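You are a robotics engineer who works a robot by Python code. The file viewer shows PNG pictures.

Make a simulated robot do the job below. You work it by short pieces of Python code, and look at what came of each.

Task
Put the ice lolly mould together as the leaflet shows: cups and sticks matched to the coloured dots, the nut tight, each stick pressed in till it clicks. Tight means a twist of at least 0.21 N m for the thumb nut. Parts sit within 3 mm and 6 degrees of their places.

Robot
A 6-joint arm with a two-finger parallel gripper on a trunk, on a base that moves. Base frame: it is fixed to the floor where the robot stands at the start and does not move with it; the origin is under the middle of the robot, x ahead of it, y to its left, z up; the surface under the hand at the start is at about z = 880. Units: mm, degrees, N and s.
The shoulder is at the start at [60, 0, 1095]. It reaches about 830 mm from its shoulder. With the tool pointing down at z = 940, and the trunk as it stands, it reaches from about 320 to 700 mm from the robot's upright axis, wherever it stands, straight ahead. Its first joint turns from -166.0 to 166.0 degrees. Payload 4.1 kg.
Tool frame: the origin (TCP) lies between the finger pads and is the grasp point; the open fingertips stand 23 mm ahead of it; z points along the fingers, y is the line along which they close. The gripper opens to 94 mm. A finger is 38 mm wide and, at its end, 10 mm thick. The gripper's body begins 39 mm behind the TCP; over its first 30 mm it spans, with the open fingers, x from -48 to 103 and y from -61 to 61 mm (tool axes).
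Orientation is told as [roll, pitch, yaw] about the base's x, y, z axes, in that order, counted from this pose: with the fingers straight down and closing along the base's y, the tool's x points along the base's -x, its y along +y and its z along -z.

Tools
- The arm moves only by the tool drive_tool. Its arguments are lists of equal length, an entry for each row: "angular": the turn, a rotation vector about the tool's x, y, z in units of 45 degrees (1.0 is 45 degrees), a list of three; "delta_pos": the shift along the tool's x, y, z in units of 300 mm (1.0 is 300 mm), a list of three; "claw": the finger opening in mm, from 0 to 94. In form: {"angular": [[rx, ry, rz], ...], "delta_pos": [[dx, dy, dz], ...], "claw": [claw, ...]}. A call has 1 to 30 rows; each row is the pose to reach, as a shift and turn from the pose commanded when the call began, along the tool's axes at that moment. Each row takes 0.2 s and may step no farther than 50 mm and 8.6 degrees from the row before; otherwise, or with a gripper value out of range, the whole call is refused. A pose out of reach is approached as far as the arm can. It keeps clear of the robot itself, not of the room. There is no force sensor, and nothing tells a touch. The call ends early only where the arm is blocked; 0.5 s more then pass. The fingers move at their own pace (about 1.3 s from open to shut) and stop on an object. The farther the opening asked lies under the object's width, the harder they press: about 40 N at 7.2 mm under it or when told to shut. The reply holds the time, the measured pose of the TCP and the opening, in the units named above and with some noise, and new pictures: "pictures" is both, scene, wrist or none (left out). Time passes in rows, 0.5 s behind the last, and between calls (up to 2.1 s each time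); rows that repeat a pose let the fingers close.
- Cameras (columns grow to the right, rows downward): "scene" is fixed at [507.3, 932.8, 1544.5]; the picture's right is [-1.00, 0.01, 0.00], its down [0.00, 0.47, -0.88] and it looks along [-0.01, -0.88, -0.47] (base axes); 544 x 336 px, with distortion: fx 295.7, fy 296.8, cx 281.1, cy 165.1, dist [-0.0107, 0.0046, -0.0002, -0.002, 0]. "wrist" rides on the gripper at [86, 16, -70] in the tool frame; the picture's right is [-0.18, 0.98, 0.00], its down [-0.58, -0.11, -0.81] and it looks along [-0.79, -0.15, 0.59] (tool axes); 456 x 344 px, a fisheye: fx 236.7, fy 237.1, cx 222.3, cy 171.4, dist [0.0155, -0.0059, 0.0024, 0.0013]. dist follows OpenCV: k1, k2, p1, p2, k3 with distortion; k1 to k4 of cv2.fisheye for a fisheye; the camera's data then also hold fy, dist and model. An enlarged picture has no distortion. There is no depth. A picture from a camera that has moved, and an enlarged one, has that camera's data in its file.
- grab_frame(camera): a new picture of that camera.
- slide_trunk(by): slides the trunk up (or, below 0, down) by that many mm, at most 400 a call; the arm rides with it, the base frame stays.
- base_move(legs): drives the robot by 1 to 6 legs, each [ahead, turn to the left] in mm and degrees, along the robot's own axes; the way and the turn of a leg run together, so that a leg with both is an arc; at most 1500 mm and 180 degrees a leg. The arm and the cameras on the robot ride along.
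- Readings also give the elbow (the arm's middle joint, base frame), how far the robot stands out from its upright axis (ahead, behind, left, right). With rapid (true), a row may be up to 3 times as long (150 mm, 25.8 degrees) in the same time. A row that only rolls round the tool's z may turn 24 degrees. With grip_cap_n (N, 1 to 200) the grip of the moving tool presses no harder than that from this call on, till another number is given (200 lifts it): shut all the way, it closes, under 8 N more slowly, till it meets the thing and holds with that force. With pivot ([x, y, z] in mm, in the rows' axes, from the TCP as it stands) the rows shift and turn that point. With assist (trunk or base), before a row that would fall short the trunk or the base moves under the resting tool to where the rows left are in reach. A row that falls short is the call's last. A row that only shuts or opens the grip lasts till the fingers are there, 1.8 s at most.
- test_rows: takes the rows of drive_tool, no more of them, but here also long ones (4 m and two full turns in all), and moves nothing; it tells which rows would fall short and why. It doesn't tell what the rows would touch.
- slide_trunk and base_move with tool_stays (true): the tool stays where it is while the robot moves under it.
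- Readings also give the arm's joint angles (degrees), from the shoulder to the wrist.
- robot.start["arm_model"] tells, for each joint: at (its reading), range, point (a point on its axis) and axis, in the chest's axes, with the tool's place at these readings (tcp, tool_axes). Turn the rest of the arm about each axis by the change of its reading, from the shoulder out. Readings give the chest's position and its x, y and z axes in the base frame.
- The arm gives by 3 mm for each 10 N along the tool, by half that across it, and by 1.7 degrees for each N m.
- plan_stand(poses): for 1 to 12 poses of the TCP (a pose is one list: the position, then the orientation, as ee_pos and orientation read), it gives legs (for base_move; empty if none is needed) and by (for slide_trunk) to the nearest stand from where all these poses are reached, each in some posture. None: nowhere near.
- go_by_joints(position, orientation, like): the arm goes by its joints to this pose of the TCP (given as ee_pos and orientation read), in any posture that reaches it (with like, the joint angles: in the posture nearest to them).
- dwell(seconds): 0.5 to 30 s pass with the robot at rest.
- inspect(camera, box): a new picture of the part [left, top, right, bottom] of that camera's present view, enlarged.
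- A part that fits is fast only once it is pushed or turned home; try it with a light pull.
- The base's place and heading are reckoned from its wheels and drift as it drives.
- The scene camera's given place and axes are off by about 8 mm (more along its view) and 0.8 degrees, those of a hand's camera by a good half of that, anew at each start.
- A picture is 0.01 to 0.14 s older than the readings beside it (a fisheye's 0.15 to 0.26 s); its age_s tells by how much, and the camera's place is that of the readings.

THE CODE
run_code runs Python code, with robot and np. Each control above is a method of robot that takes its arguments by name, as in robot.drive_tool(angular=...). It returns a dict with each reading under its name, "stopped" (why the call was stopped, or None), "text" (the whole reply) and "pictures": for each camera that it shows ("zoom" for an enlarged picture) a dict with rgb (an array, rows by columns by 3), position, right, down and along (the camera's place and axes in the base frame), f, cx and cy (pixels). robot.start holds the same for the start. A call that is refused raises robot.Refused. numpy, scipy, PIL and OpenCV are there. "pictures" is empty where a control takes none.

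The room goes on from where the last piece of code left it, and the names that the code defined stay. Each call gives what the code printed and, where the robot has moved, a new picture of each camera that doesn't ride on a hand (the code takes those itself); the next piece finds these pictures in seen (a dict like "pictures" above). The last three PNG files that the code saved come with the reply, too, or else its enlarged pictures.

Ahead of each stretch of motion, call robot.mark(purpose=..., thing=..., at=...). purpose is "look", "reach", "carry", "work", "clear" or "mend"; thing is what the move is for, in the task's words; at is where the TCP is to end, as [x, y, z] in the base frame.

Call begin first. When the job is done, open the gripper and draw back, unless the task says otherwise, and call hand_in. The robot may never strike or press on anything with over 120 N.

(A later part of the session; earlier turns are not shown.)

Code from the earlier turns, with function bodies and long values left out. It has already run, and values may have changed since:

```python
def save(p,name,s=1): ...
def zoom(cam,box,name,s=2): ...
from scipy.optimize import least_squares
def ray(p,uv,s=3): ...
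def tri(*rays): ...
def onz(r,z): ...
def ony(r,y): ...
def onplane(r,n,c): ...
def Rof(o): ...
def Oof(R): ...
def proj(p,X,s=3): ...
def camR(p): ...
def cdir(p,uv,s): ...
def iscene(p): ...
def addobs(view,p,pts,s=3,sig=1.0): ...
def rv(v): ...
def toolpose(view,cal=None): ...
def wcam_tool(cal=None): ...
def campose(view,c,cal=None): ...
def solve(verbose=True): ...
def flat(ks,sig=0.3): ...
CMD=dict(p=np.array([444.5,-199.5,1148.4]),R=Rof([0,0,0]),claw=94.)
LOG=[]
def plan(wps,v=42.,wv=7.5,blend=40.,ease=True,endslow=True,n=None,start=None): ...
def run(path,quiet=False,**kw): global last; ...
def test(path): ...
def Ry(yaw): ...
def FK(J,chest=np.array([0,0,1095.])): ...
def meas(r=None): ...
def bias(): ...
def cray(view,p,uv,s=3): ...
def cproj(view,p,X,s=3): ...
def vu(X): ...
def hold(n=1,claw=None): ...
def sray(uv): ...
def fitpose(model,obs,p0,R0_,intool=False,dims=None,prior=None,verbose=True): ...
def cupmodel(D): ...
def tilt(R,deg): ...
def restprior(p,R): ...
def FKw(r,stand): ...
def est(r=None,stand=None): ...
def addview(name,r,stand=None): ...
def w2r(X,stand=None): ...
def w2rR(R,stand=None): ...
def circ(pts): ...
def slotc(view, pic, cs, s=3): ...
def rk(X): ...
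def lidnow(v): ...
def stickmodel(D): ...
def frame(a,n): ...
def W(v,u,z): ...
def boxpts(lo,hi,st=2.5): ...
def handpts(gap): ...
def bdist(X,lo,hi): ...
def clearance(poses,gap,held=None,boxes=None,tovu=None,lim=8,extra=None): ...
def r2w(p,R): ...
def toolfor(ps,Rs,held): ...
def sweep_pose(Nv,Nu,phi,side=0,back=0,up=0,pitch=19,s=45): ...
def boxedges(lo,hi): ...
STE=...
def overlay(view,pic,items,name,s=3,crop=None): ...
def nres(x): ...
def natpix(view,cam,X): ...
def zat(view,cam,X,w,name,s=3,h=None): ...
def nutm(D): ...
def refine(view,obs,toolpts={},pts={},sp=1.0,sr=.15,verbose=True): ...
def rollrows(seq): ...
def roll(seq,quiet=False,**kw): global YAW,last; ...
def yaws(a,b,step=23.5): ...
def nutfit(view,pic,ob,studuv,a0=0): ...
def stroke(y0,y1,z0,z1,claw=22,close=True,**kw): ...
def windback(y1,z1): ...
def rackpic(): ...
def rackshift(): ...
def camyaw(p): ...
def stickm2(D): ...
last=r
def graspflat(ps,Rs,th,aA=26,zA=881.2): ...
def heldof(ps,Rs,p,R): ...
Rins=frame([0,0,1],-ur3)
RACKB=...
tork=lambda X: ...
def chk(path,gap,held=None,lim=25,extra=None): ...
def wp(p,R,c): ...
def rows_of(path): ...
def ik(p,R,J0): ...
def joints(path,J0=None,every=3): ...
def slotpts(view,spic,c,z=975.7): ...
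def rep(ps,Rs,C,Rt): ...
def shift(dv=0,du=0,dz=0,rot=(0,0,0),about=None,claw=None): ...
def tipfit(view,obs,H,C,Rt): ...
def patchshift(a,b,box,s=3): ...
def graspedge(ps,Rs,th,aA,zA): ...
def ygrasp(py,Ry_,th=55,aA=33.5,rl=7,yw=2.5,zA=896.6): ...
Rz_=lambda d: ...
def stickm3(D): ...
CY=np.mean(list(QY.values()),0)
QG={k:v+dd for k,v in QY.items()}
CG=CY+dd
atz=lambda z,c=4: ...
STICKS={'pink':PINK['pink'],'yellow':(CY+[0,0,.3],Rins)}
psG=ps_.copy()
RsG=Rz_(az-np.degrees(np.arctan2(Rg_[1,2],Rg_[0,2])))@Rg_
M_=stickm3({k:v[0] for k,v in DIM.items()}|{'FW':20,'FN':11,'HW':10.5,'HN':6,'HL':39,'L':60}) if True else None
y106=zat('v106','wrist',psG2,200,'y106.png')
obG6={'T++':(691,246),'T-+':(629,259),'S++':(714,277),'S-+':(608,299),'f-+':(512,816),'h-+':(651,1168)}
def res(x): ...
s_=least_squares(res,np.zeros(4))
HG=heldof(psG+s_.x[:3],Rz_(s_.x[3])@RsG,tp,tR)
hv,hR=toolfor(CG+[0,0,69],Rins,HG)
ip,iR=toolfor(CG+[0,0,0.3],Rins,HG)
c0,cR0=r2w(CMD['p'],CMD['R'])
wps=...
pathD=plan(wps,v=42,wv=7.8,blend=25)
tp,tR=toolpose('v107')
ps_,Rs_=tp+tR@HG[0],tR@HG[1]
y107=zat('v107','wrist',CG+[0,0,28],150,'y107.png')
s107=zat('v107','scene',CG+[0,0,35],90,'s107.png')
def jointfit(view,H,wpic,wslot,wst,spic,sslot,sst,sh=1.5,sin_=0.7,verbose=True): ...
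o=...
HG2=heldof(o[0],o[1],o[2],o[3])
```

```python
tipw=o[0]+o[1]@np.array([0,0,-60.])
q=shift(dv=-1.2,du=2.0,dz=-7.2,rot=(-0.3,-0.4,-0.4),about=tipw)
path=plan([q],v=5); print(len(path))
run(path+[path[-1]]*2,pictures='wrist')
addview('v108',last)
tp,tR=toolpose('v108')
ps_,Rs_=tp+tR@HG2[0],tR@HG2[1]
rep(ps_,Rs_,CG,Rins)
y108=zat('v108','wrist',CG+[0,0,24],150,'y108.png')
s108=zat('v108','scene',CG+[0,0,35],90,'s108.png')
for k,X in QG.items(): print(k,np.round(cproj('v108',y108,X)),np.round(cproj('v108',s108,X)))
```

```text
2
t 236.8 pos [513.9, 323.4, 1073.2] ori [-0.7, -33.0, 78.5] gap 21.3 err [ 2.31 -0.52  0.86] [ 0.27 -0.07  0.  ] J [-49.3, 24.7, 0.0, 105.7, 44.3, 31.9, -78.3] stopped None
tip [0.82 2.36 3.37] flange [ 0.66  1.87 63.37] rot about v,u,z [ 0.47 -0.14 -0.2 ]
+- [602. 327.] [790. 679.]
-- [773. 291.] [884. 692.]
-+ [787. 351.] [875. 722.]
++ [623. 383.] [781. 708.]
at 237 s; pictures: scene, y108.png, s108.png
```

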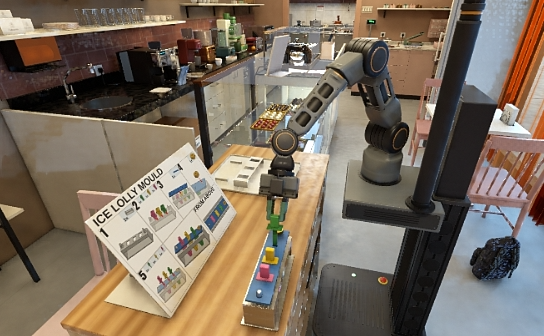

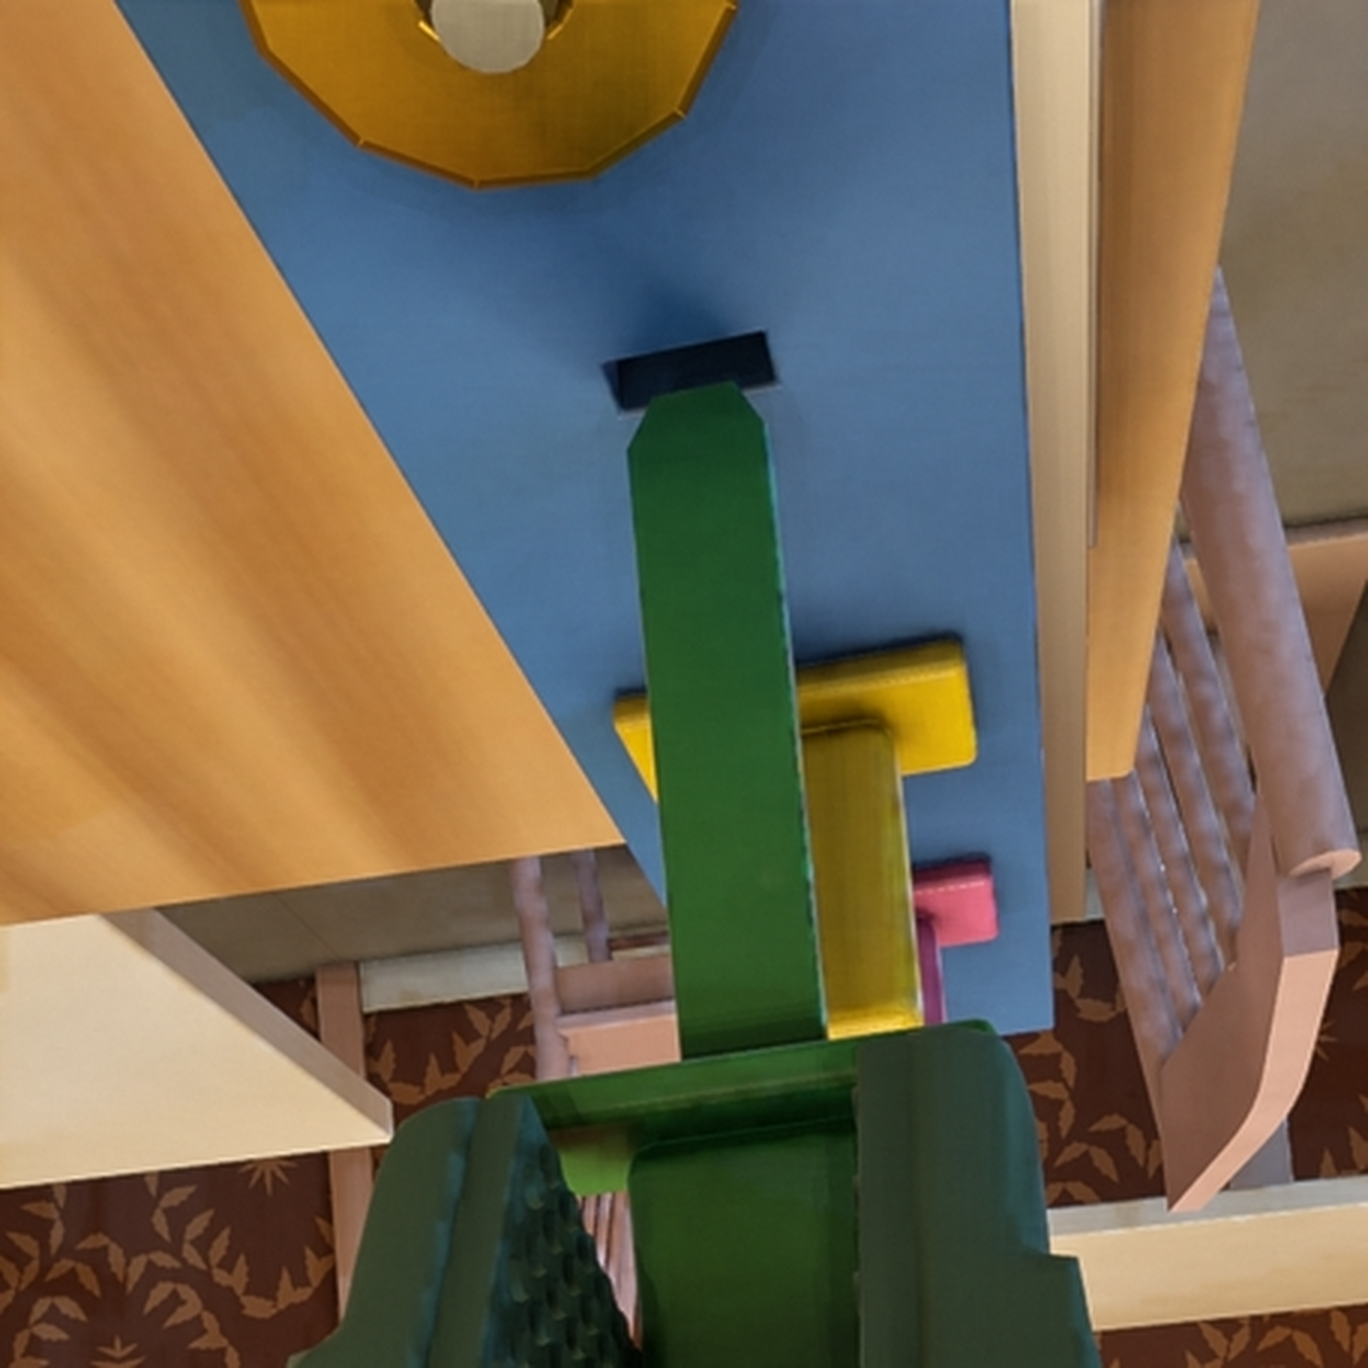

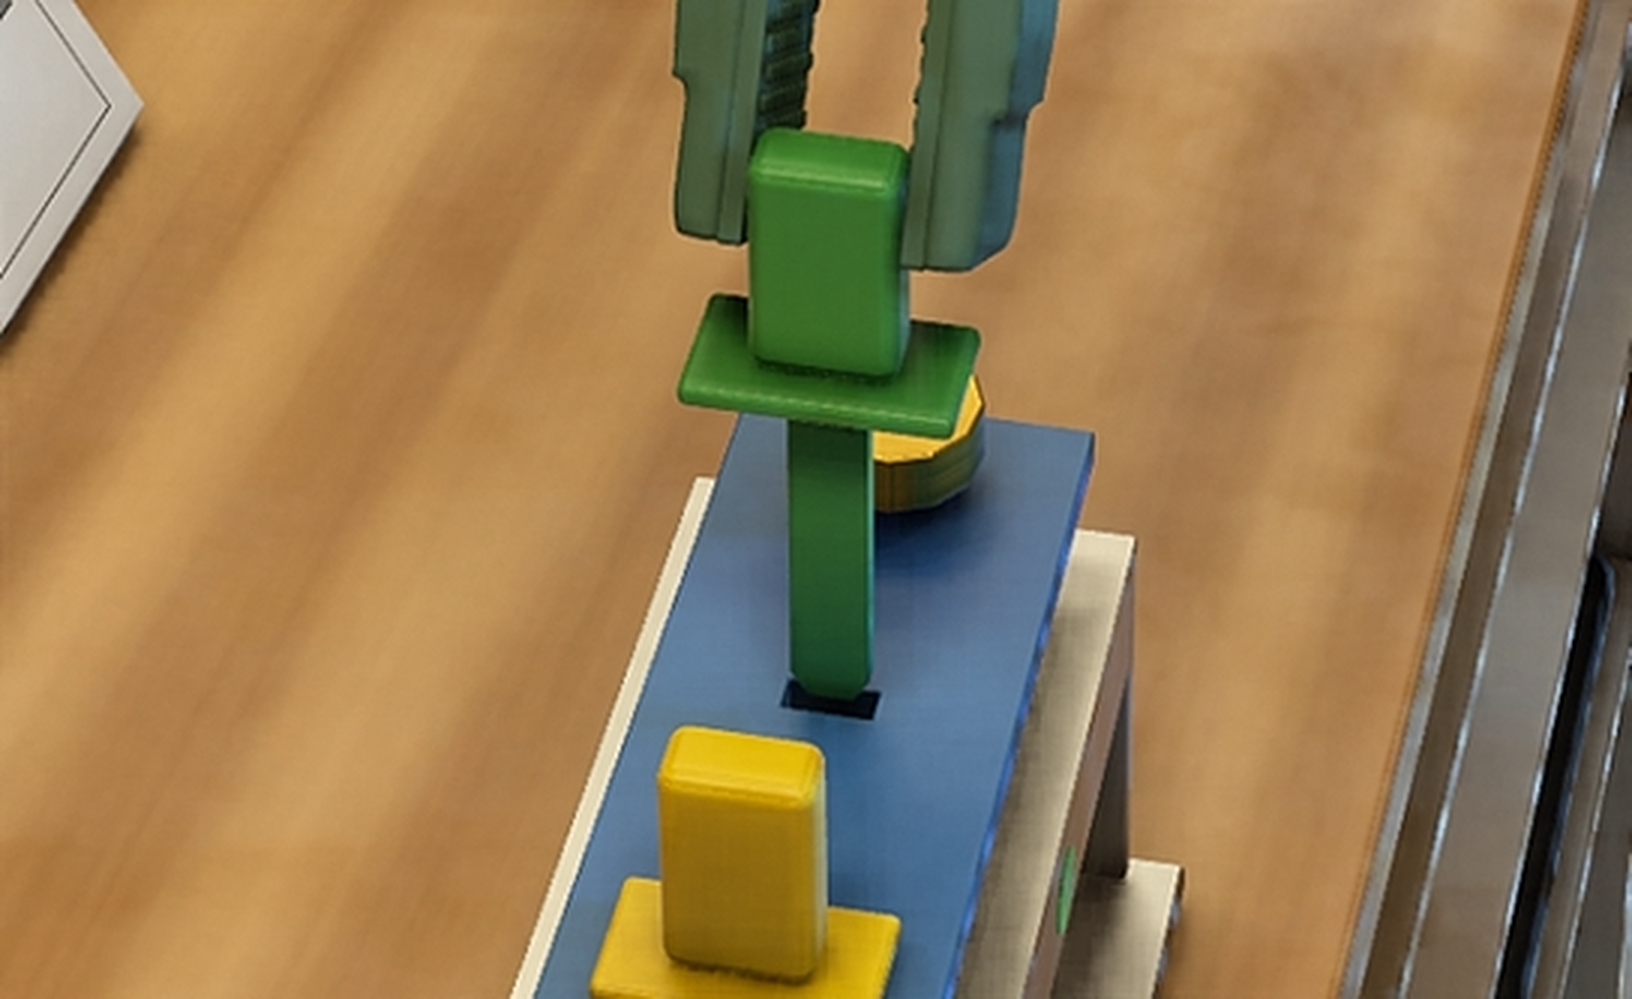

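```python
o=jointfit('v108',HG2,y108,{'+-':(602,365),'--':(766,330),'-+':(779,386),'++':(621,415)},
  {'T++':(733,381),'T-+':(654,398),'S++':(762,422),'S-+':(628,448)},
  s108,{'--':(881,691),'-+':(874,720),'++':(781,708)},
  {'T+-':(855,699),'T--':(808,694),'S+-':(870,684),'S--':(791,675),'f--':(687,395),'f+-':(944,426),'fh-+':(715,299),'fh++':(974,333)},sh=2.5,sin_=0.4)
print(o[2])
```

```text
[-1.3  -1.97 -1.38  0.06  0.01  0.07  0.12 -0.08  0.1  -0.26 -0.16 -0.24  0.07 -0.07]
[-1.1 -0.2  0.4 -0.3  0.6  0.  -0.6  0.8  0.2  0.8  0.2  0.5  0.7 -1.  -0.2 -0.5  1.3  0.2  0.1  0.7 -0.4 -0.4 -0.5  0.3  0.3 -0.2 -0.6  0.  -0.
 -0.7 -1.3 -0.3  0.9  1.1 -0.4 -0.3  0.6 -0.4 -0.5 -0.8 -0.6  0.2  0.   0.2  0.3 -0.2  0.2 -0.4 -0.2 -0.3  0.1 -0.1]
tip [-0.21  0.43  1.86] flange [-0.25 -0.28 61.86] rot about v,u,z [ 0.68 -0.04  0.21]
[ 514.5   319.91 1072.58]
at 237 s; pictures: none, as the robot has not moved
```

```python
tipw=o[0]+o[1]@np.array([0,0,-60.])
q1=shift(dv=0.1,du=-0.2,dz=-6)
q2=shift(dv=0.1,du=-0.2,dz=-32,rot=(-0.5,0,0),about=tipw)
path=plan([q1,q2],v=7,blend=3); print(len(path))
run(path+[path[-1]]*2,pictures='wrist')
addview('v109',last)
tp,tR=toolpose('v109')
ps_,Rs_=tp+tR@HG2[0],tR@HG2[1]
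rep(ps_,Rs_,CG,Rins)
y109=zat('v109','wrist',CG+[0,0,10],150,'y109.png')
s109=zat('v109','scene',CG+[0,0,35],90,'s109.png')
print('rack',patchshift(s108,s109,(990,400,1200,900)))
for k,X in QG.items(): print(k,np.round(cproj('v109',y109,X)),np.round(cproj('v109',s109,X)))
```

```text
7
t 238.7 pos [514.2, 323.6, 1041.1] ori [-0.6, -32.6, 78.5] gap 21.3 err [ 2.38 -0.92  0.59] [ 0.38 -0.01  0.06] J [-49.6, 28.3, 0.0, 106.6, 48.7, 28.8, -83.5] stopped None
tip [ -0.06   1.98 -29.56] flange [-0.14  2.02 30.44] rot about v,u,z [-0.04 -0.08 -0.16]
rack (0.0, 0.0, 0.97)
+- [613. 689.] [790. 679.]
-- [789. 658.] [884. 692.]
-+ [802. 701.] [875. 722.]
++ [633. 729.] [781. 708.]
at 239 s; pictures: scene, y109.png, s109.png
```

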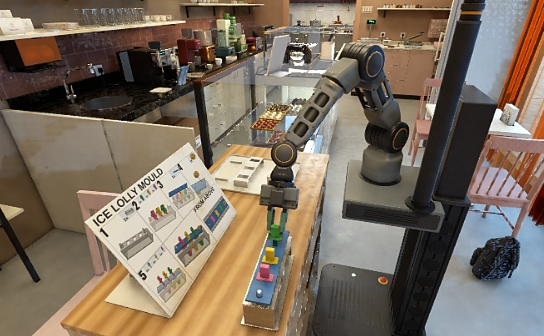

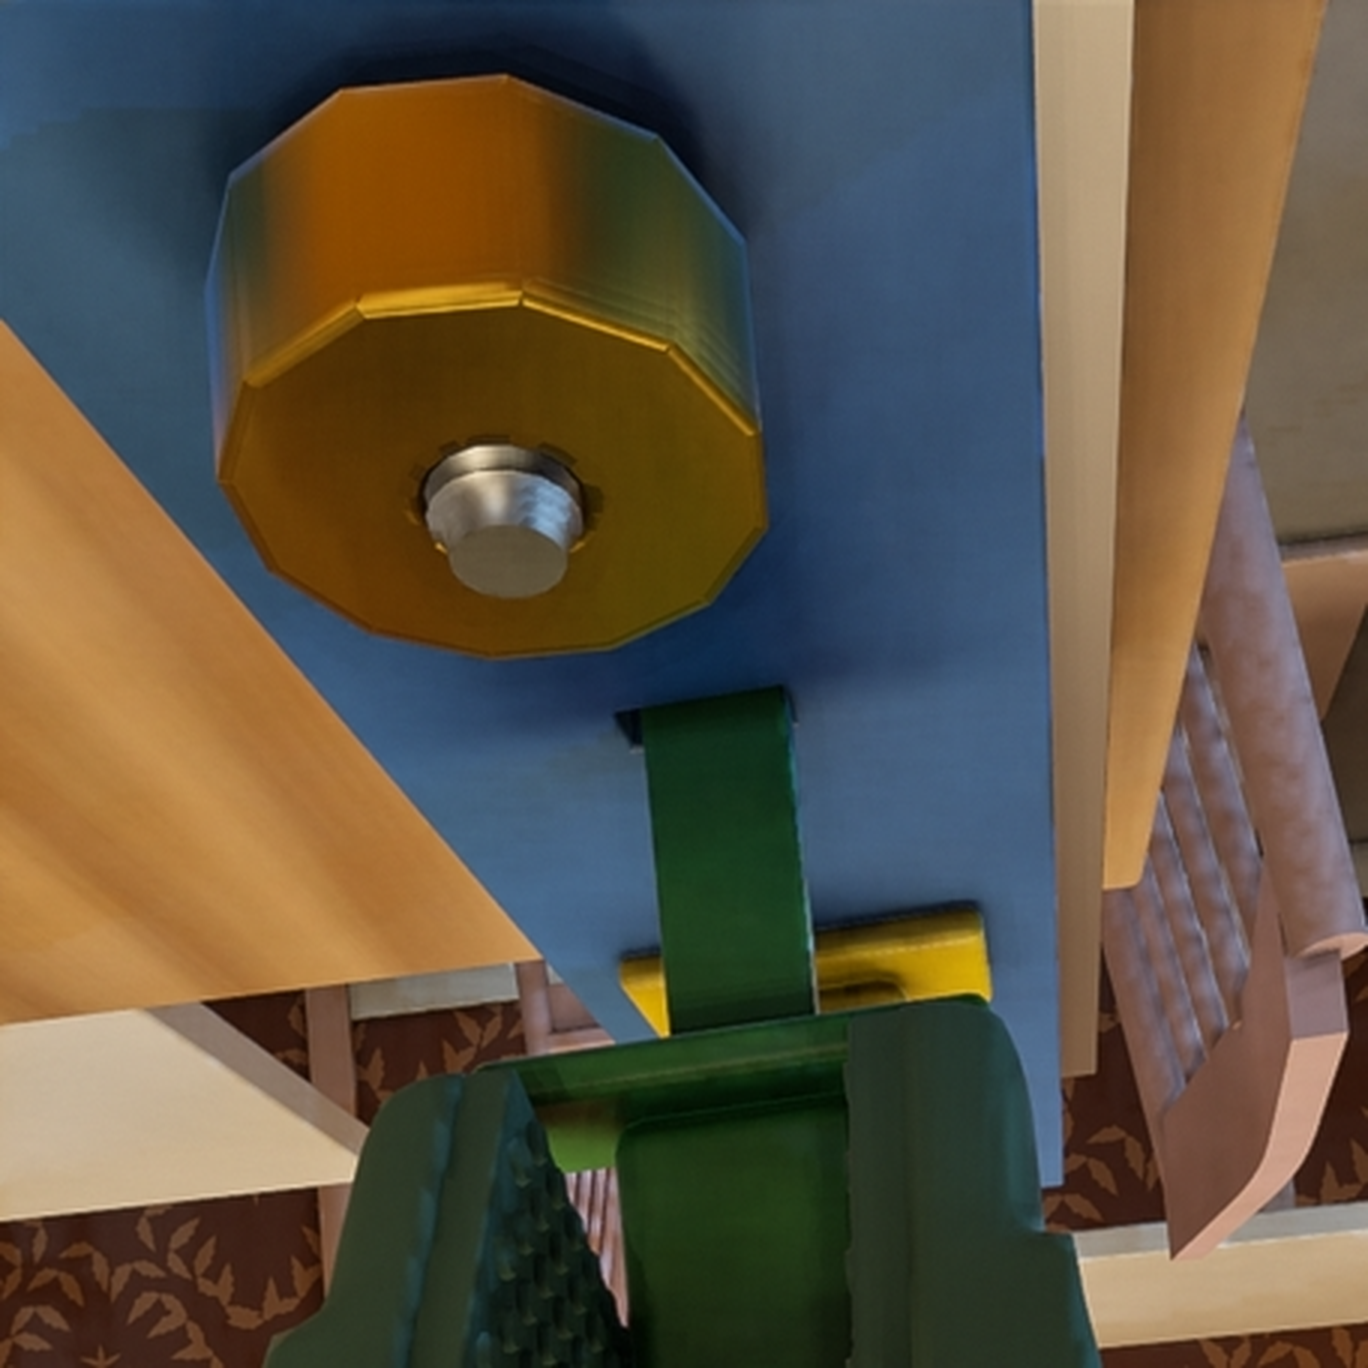

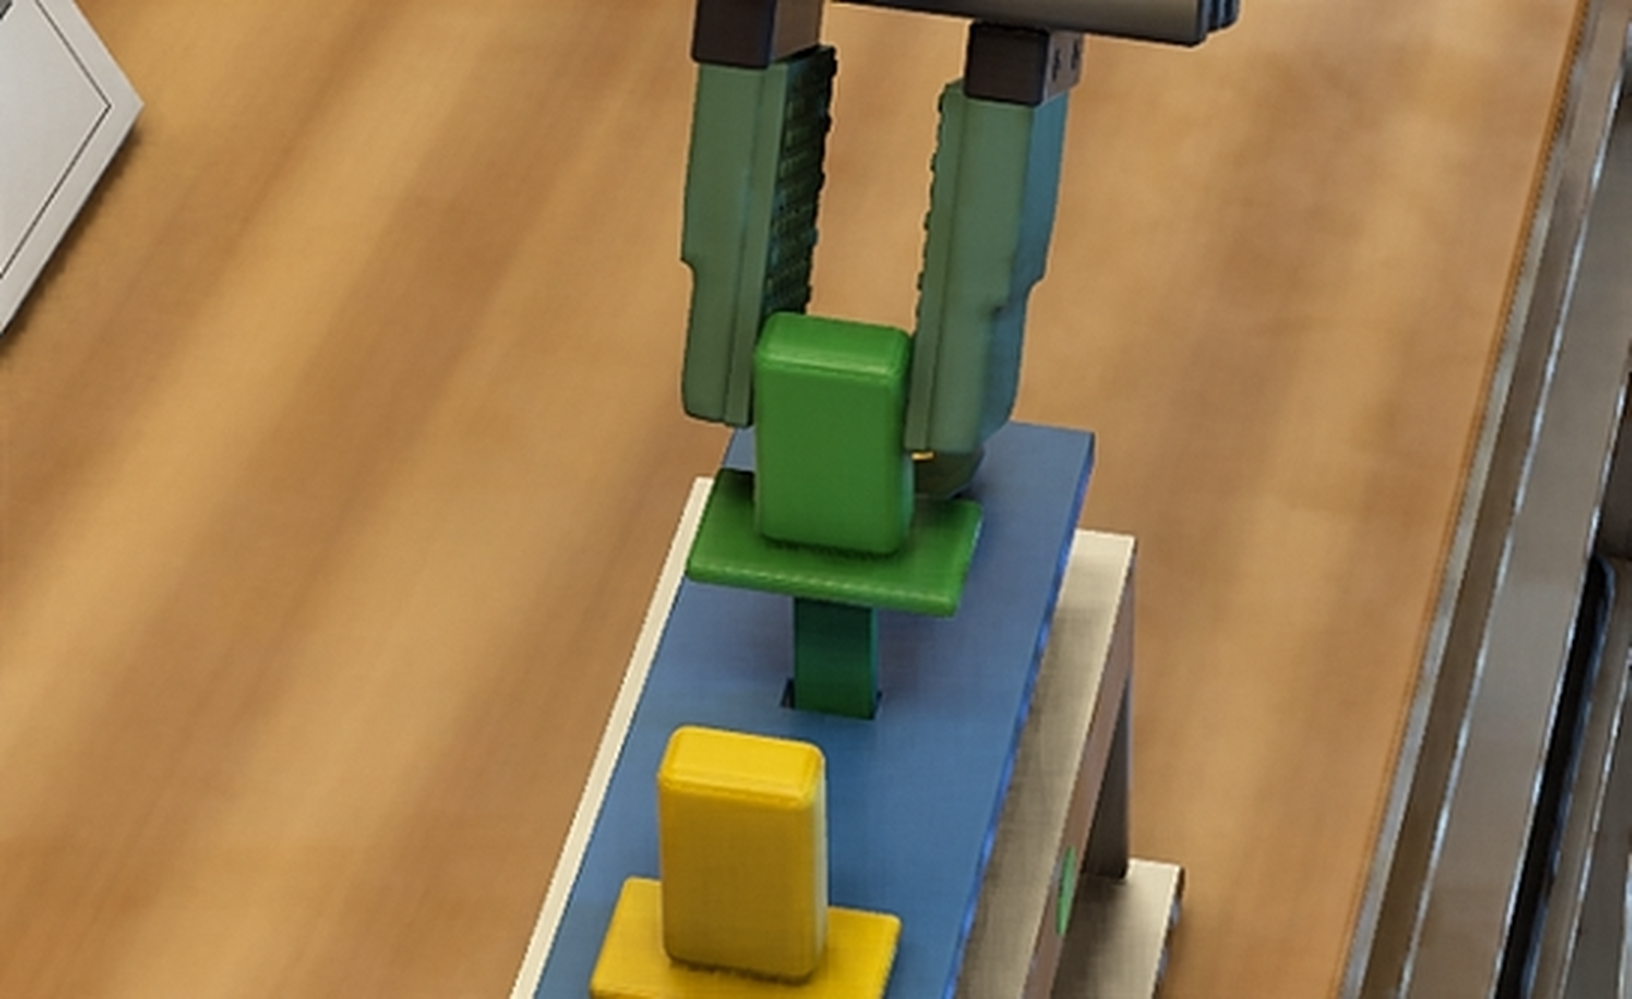

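```python
o=jointfit('v109',HG2,y109,{'+-':(614,712),'--':(784,684),'-+':(798,722),'++':(631,749)},
  {},
  s109,{'--':(881,691),'-+':(874,720),'++':(781,708)},
  {'f--':(695,568),'f+-':(949,602),'fh-+':(724,472),'fh++':(977,508)},sh=2.5,sin_=0.3)
print(o[2], r2w(CMD['p'],CMD['R'])[0])
for L in LOG:
    if L[0]>178 and L[0]<218: print(L[0],np.round(L[1],1),np.round(Oof(L[2]),1),'err',L[3],L[4],L[5]['finger_gap'])
```

```text
[-1.02 -1.93 -0.76  0.08 -0.04  0.02  0.03  0.07  0.03 -0.14 -0.49  0.06  0.13 -0.1 ]
[-0.8  0.   0.4 -0.7  0.   0.4  0.2  0.4  1.1  0.1 -0.1  0.7 -0.7 -0.4 -1.   0.2  0.3  1.  -0.5 -0.5  0.9 -0.9 -0.4 -0.8 -0.3  0.3 -0.1  0.1  0.1
  0.2  0.1 -0.2 -0.7  0.1  0.3 -0.2]
tip [ -0.99   0.59 -30.33] flange [-0.95  0.04 29.67] rot about v,u,z [ 0.53  0.04 -0.11]
[ 514.14  320.55 1040.48] [ 514.2   323.42 1040.51]
179.4 [ 535.9  427.5 1077.9] [  0.1 -33.   78.5] err [ 3.84 -0.43 -0.36] [-0.16  0.26 -0.14] 21.0
180.3 [ 533.7  430.7 1073.6] [ -0.5 -32.7  78.5] err [ 1.13 -1.09 -0.04] [ -48.33 -143.62  -96.78] 21.0
181.4 [ 534.4  430.5 1065.6] [ -0.5 -32.7  78.5] err [3.15 1.17 0.56] [0.33 0.16 0.14] 21.0
183.3 [ 534.5  430.9 1012.6] [ -0.5 -32.7  78.5] err [ 3.07 -0.22  1.06] [0.23 0.18 0.24] 21.0
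184.4 [ 534.5  430.9 1005.1] [ -0.5 -32.7  78.5] err [ 1.87 -0.32  7.16] [ 0.4  -0.03  0.13] 21.0
185.3 [ 534.5  430.9 1002.1] [ -0.5 -32.7  78.5] err [ 1.87 -0.32 10.16] [ 0.49 -0.05  0.13] 21.0
186.2 [ 534.5  430.9 1012.6] [ -0.5 -32.7  78.5] err [ 1.87 -0.22 -0.24] [0.41 0.06 0.18] 21.0
186.9 [ 534.5  430.9 1014.8] [ -0.5 -32.7  78.5] err [1.47 0.38 0.86] [0.25 0.26 0.19] 21.0
188.6 [ 534.5  430.9 1012.6] [ -0.5 -32.7  78.5] err [ 1.07 -0.42  1.66] [ 0.3  -0.01  0.13] 21.0
189.7 [ 534.5  430.9 1004.1] [ -0.5 -32.7  78.5] err [ 0.47 -1.32  8.36] [0.61 0.02 0.18] 21.0
190.6 [ 534.5  430.9 1012. ] [ -0.5 -32.7  78.5] err [ 0.47 -1.22  0.56] [0.43 0.14 0.14] 21.0
191.5 [ 534.5  430.9 1012. ] [ -0.5 -32.7  78.5] err [0.77 0.58 2.66] [ 0.3  -0.01  0.03] 36.0
195.7 [636.2 -45.9 953.7] [ 11.3  48.2 161.3] err [ 1.91  0.31 -1.81] [0.03 0.01 0.14] 22.9
196.9 [637.9 -48.9 926.7] [ 11.3  48.2 161.3] err [ 2.73 -0.45  0.71] [-0.   -0.09  0.14] 22.9
198.0 [637.3 -48.3 925.1] [ 11.3  48.2 161.3] err [2.73 1.75 1.71] [-0.03 -0.18  0.14] 10.7
203.7 [ 497.   401.5 1076. ] [ -0.  -55.  -11.6] err [1.49 1.13 0.75] [ 0.02 -0.21  0.06] 10.7
205.0 [ 497.8  402.1 1060.5] [ -0.9 -55.8 -10.8] err [1.71 0.98 1.07] [ 0.27 -0.06  0.05] 10.7
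206.9 [ 498.6  402.4 1009. ] [ -0.9 -55.8 -10.8] err [0.34 0.63 2.47] [ 0.08 -0.12 -0.1 ] 10.7
208.2 [ 498.6  402.4 1001.7] [ -0.9 -55.8 -10.8] err [2.64 1.33 6.47] [ 0.25 -0.46  0.13] 10.7
209.1 [ 498.6  402.4 1007.7] [ -0.9 -55.8 -10.8] err [2.74 1.33 0.57] [ 0.27 -0.06  0.25] 10.7
210.1 [ 498.6  402.4 1007.7] [ -0.9 -55.8 -10.8] err [ 0.74 -0.87  0.57] [0.18 0.06 0.08] 27.9
211.5 [ 499.4  403.1 1008.8] [ -0.9 -55.8 -10.8] err [-0.36  1.93  0.87] [0.18 0.06 0.08] 11.2
213.4 [ 499.4  403.1 1010.5] [ -0.9 -55.8 -10.8] err [1.74 0.93 0.97] [ 0.14  0.17 -0.  ] 11.2
214.9 [499.4 403.1 999.5] [ -0.9 -55.8 -10.8] err [0.74 1.53 9.17] [ 0.43 -0.39  0.18] 11.2
216.2 [ 499.4  403.1 1008.3] [ -0.9 -55.8 -10.8] err [1.04 1.43 0.67] [ 0.38 -0.08  0.11] 11.2
217.0 [ 499.4  403.1 1008.3] [ -0.9 -55.8 -10.8] err [ 0.64 -0.97  1.67] [-0.04 -0.2   0.33] 27.9
at 239 s; pictures: none, as the robot has not moved
```

```python
fl_=o[0]
q=shift(dv=0.8,du=0.0,dz=-26.5,rot=(-0.3,0,0),about=fl_)
path=plan([q],v=8); print(len(path))
run(path+[path[-1]]*2,pictures='wrist')
addview('v110',last)
tp,tR=toolpose('v110')
ps_,Rs_=tp+tR@HG2[0],tR@HG2[1]
rep(ps_,Rs_,CG,Rins)
y110=zat('v110','wrist',CG+[0,0,10],150,'y110.png')
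s110=zat('v110','scene',CG+[0,0,35],90,'s110.png')
print('rack',patchshift(s108,s110,(1040,520,1200,900)))
print(clearance([(tp-[1,1.9,0.7],tR)],21,boxes=RACKB,tovu=tork,lim=30,extra=STICKS))
```

```text
5
t 240.2 pos [513.3, 323.7, 1015.3] ori [-0.7, -31.9, 78.6] gap 21.3 err [ 0.66 -0.84  1.19] [-0.02 -0.01  0.1 ] J [-49.7, 31.4, 0.0, 106.8, 52.6, 26.5, -88.1] stopped None
tip [  0.25   1.13 -55.48] flange [0.02 1.74 4.52] rot about v,u,z [-0.58 -0.22 -0.18]
rack (0.0, 0.0, 0.97)
{('finger', 'lid'): (9.0, 0), ('finger', 'nut'): (4.0, 0), ('finger', 'stud'): (12.0, 0), ('finger', 'rack'): (27.5, 0)}
at 240 s; pictures: scene, y110.png, s110.png
```

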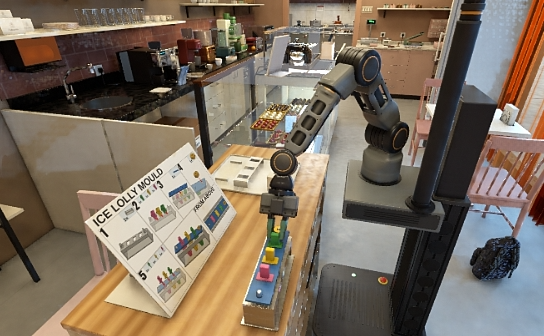

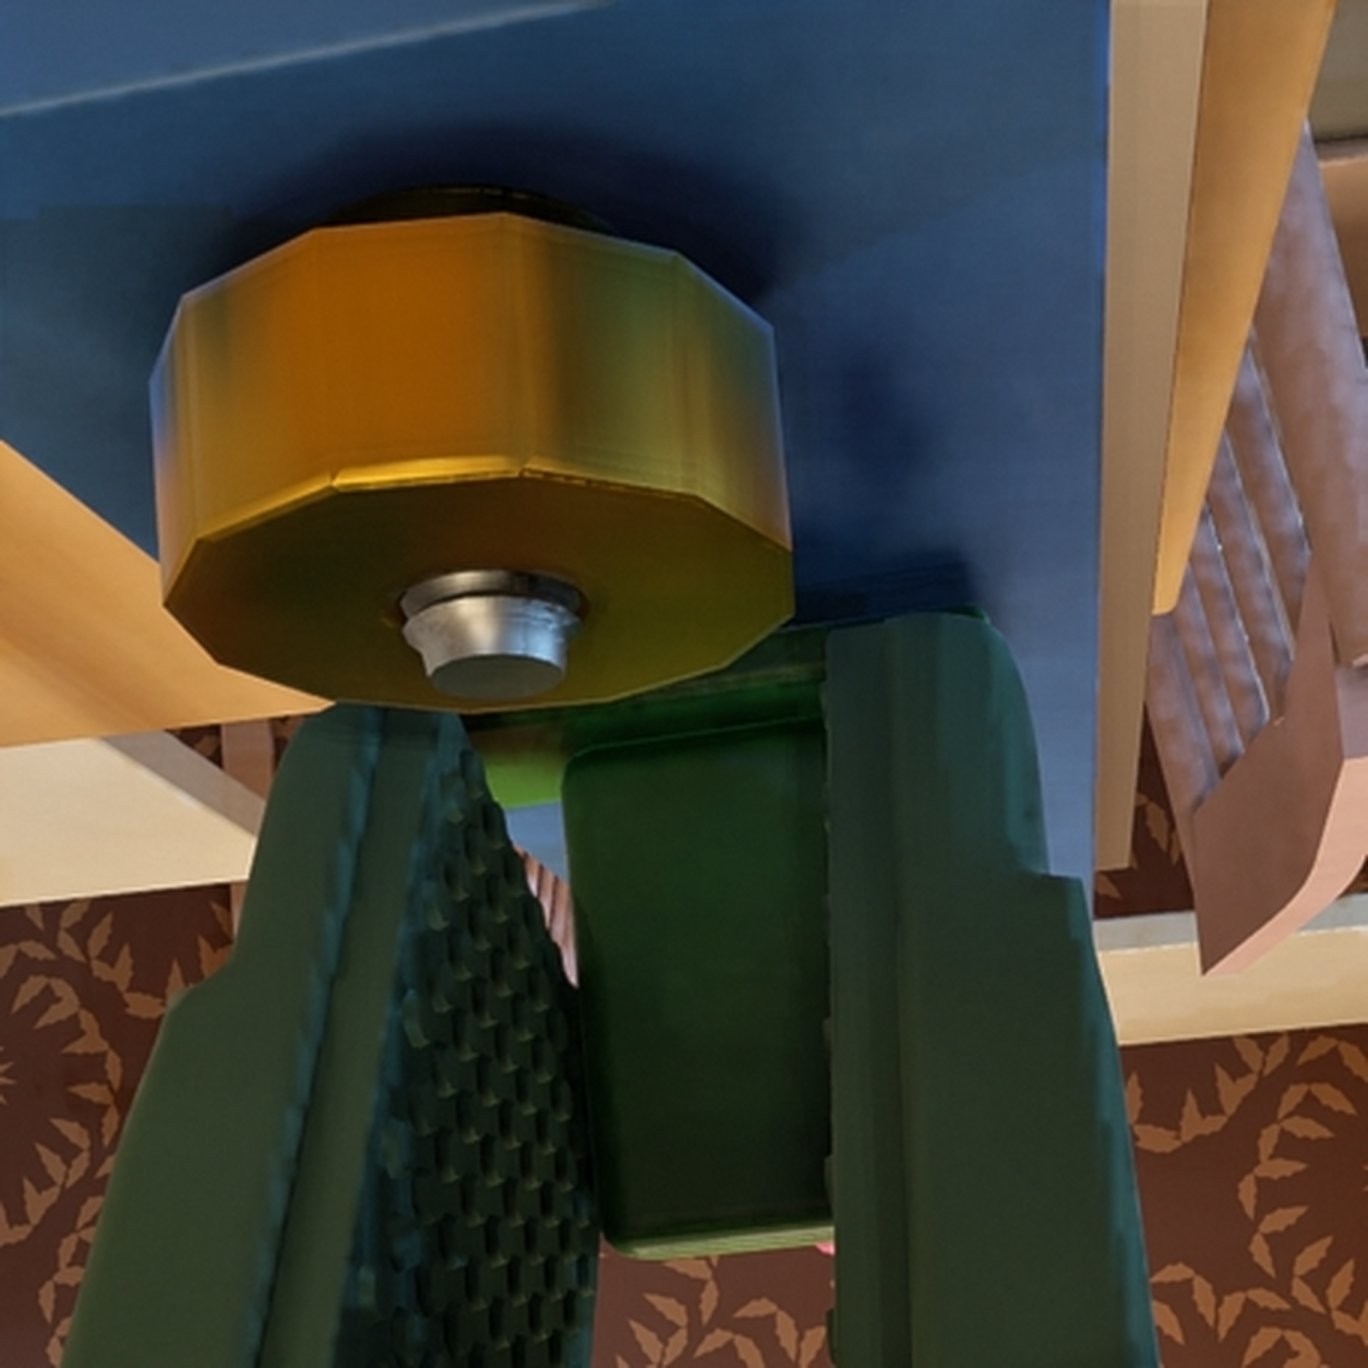

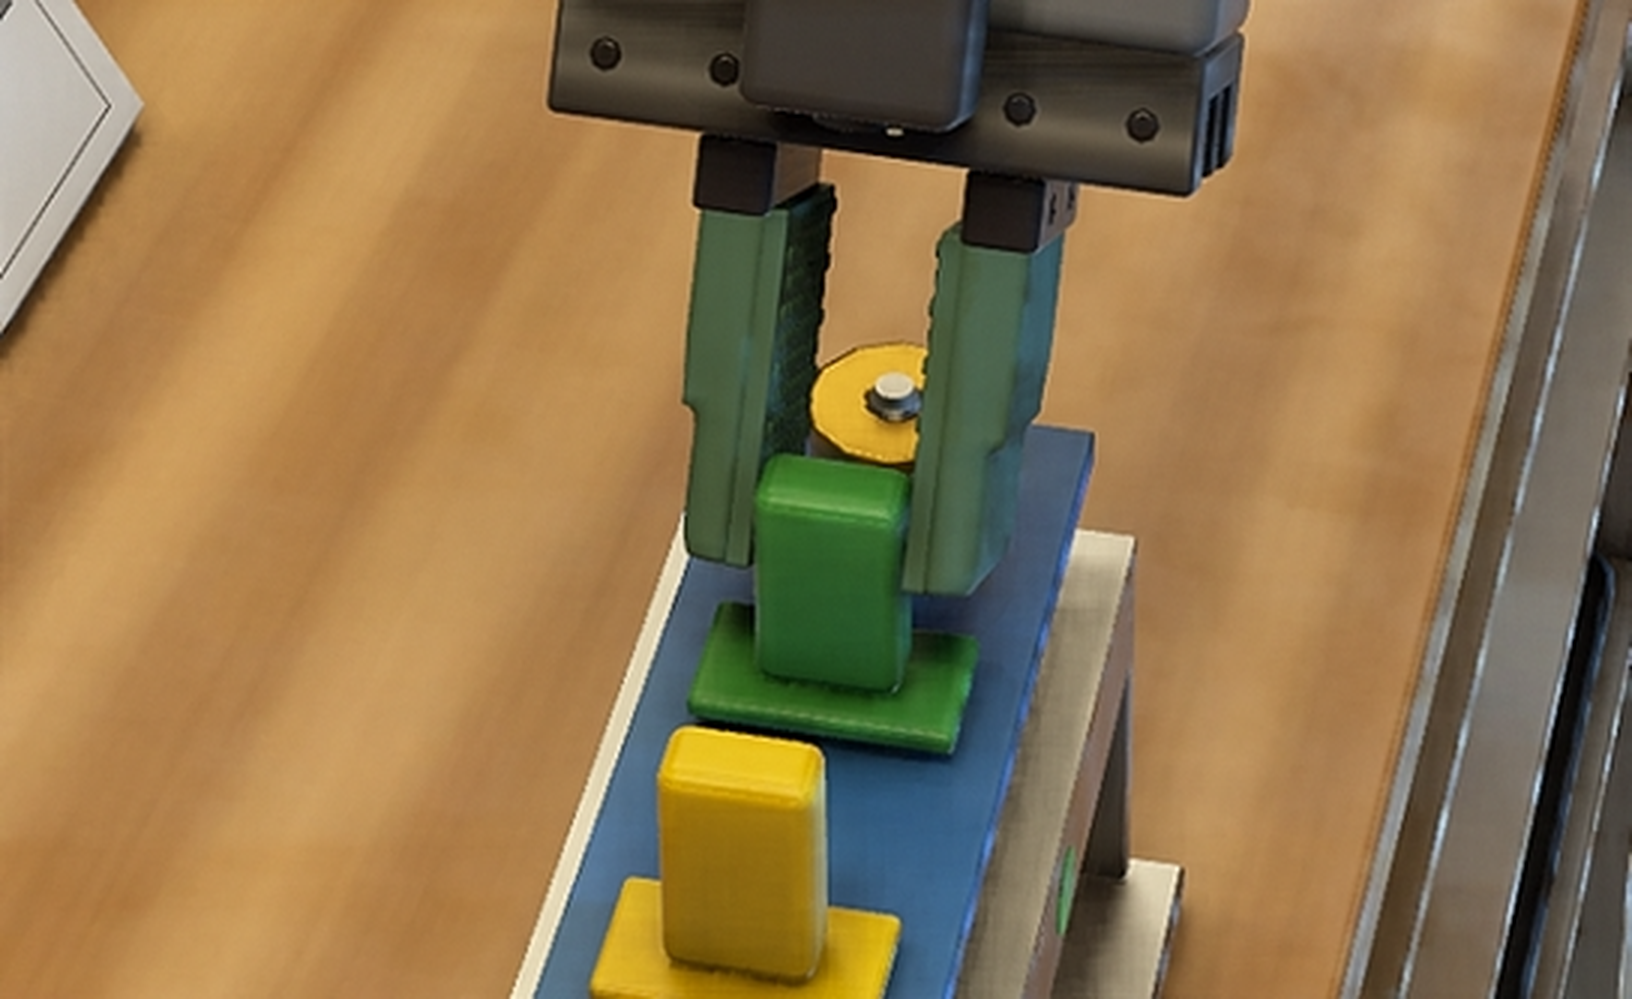

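```python
o=jointfit('v110',HG2,y110,{},{},s110,{},
  {'f--':(696,707),'f+-':(946,740),'fh-+':(723,607),'fh++':(974,640)},sh=0.7,sin_=0.3,verbose=False)
ZG=CMD['p'][2]; print('free ref cmd z',ZG,last['ee_pos'])
robot.mark(purpose='work',thing='green stick: press in till it clicks',at=[float(x) for x in CMD['p']+[0,0,-4]])
path=[shift(dz=-d) for d in (3,6,9,11.7)]
run(path+[path[-1]]*2,pictures='wrist')
addview('v111',last)
y111=zat('v111','wrist',CG+[0,0,10],150,'y111.png')
s111=zat('v111','scene',CG+[0,0,35],90,'s111.png')
print('rack',patchshift(s110,s111,(1040,520,1200,900)))
print('handle top',patchshift(s110,s111,(770,450,895,540)))
print('flange',patchshift(s110,s111,(880,690,990,760)))
print('hand',patchshift(s110,s111,(560,30,1200,200)))
```

```text
tip [ -0.92   1.04 -55.41] flange [-0.63  1.4   4.58] rot about v,u,z [-0.34  0.28  0.2 ]
free ref cmd z 1014.106079129693 [513.3, 323.7, 1015.3]
t 241.5 pos [515.0, 322.7, 1011.4] ori [-0.3, -32.9, 78.3] gap 21.3 err [ 2.36 -1.84  8.99] [1.02 0.12 0.02] J [-49.3, 32.1, 0.0, 106.7, 55.4, 26.7, -91.0] stopped None
rack (0.0, 0.0, 0.99)
handle top (0.0, 0.8, 0.73)
flange (-4.5, 9.8, 0.89)
hand (-5.2, 9.0, 0.98)
at 242 s; pictures: scene, y111.png, s111.png
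```

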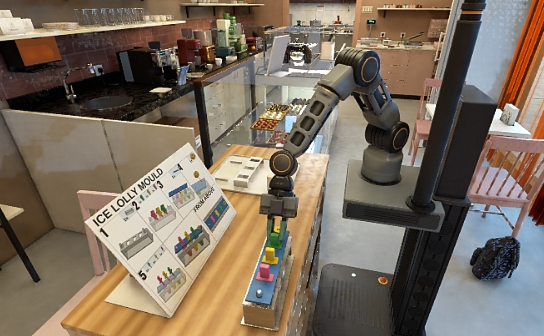

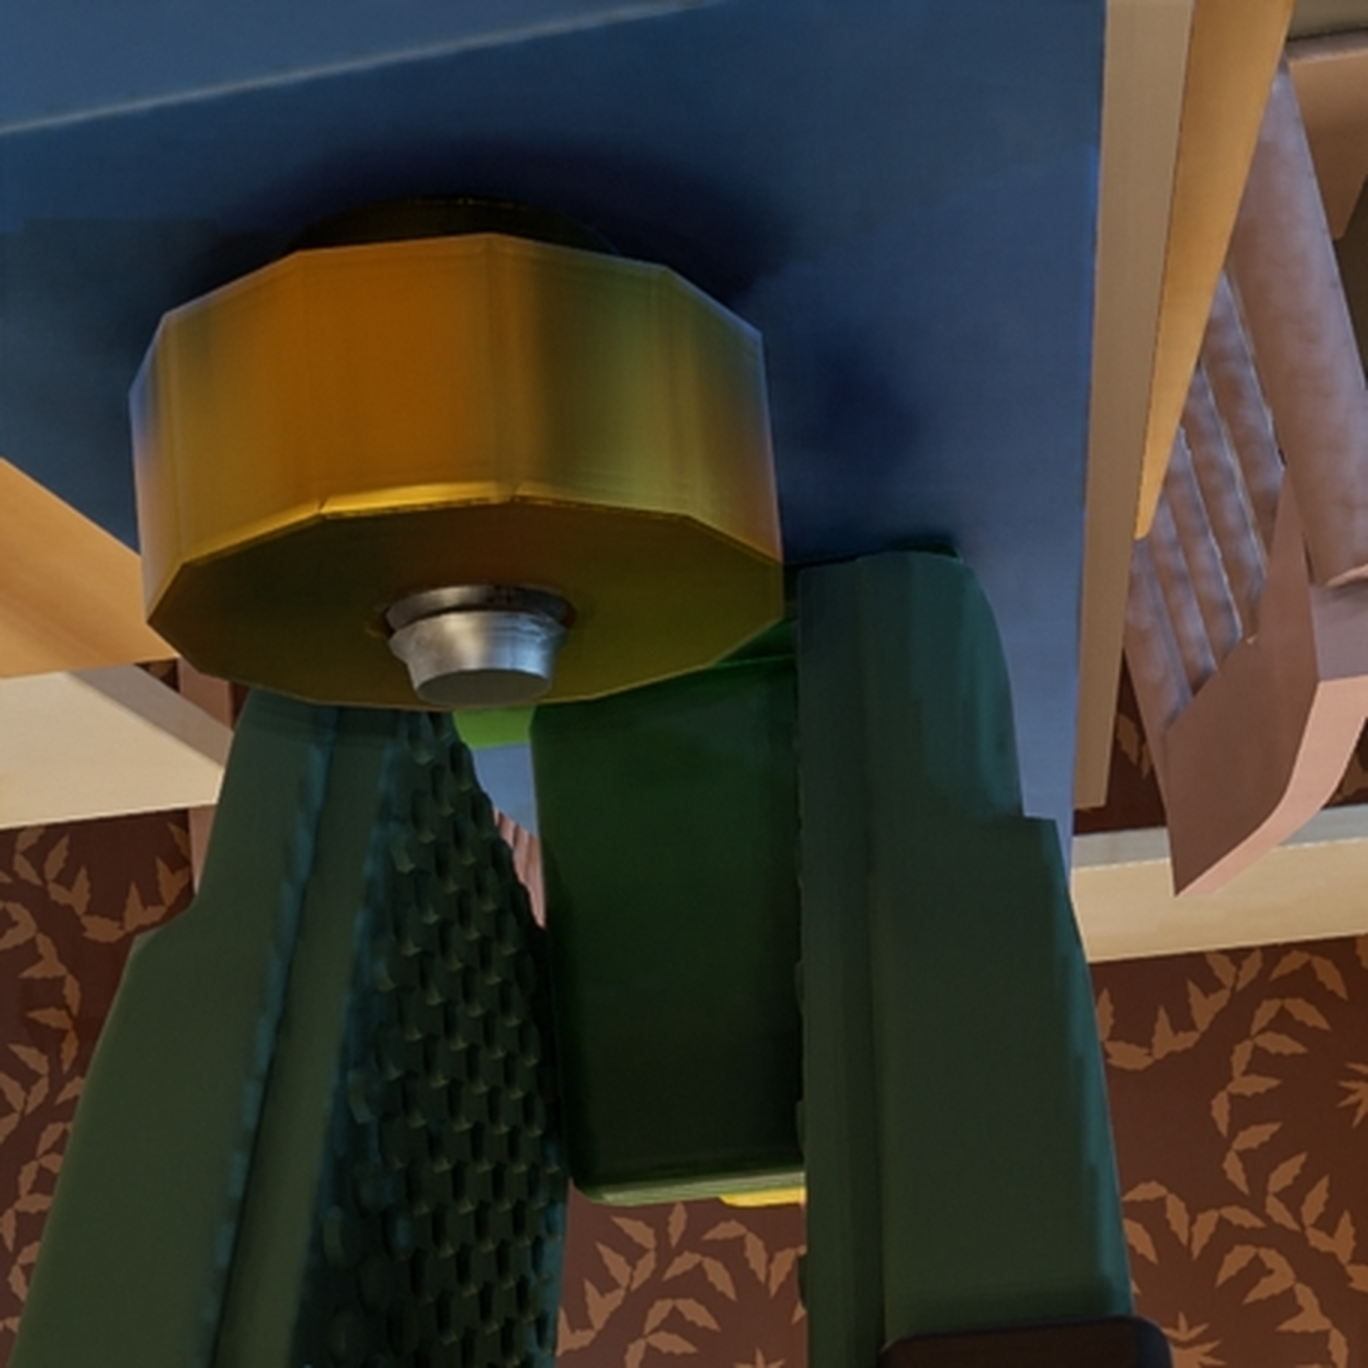

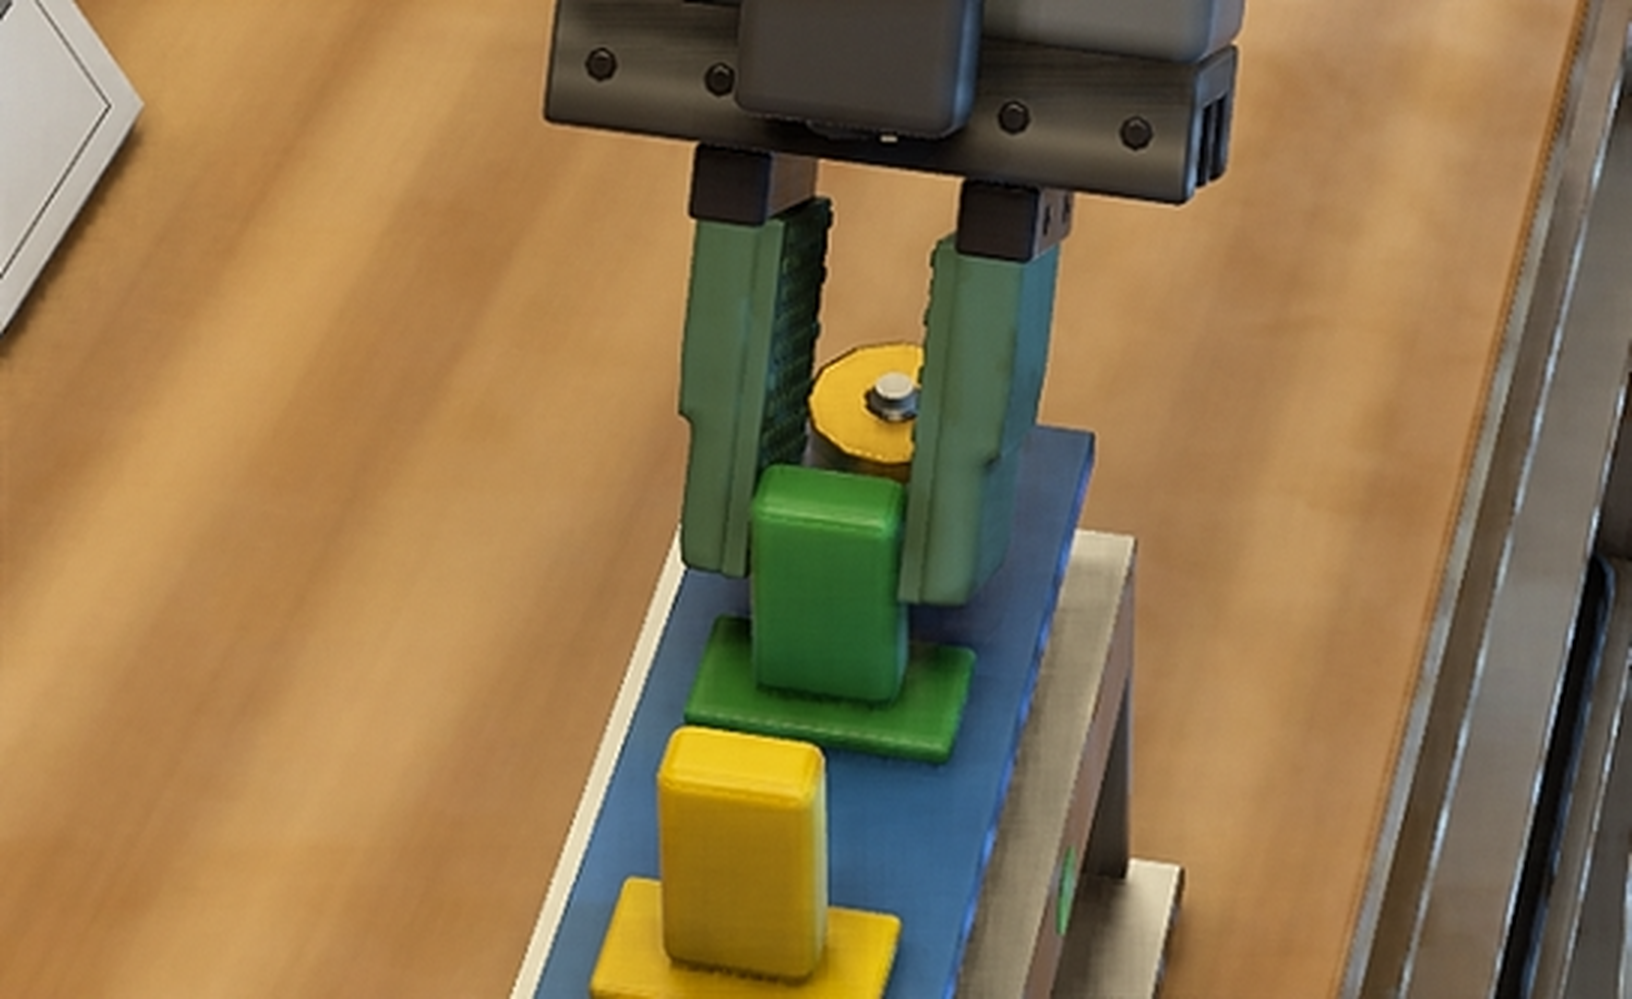

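```python
overlay('v111',s111,[(STE,CG+[0,0,0.3],Rins,(255,0,0)),(STE,CY+[0,0,0.3],Rins,(255,0,0))],'s111o.png',crop=(560,420,1100,1000))
robot.mark(purpose='work',thing='green stick: light pull to check the click',at=[float(x) for x in CMD['p']+[0,0,9]])
path=[shift(dz=d) for d in (3.5,6.5,8.2,9.0)]
run(path+[path[-1]]*2,pictures='wrist')
addview('v112',last)
y112=zat('v112','wrist',CG+[0,0,10],150,'y112.png')
s112=zat('v112','scene',CG+[0,0,35],90,'s112.png')
print('rack',patchshift(s111,s112,(1040,520,1200,900)))
print('handle',patchshift(s111,s112,(765,485,890,560)))
print('flange',patchshift(s111,s112,(880,690,990,770)))
print('hand',patchshift(s111,s112,(560,30,1200,200)))
print(CMD['p'])
```

```text
t 242.8 pos [515.0, 322.8, 1011.4] ori [-0.4, -32.7, 78.4] gap 21.3 err [ 2.36 -1.74 -0.01] [0.81 0.08 0.06] J [-49.4, 31.9, 0.0, 106.9, 54.9, 26.7, -90.4] stopped None
rack (0.0, 0.0, 1.0)
handle (-1.5, 0.0, 0.99)
flange (0.0, 0.0, 1.0)
hand (-0.8, 0.8, 0.99)
[ 512.64  324.54 1011.41]
at 243 s; pictures: scene, s111o.png, y112.png, s112.png
```

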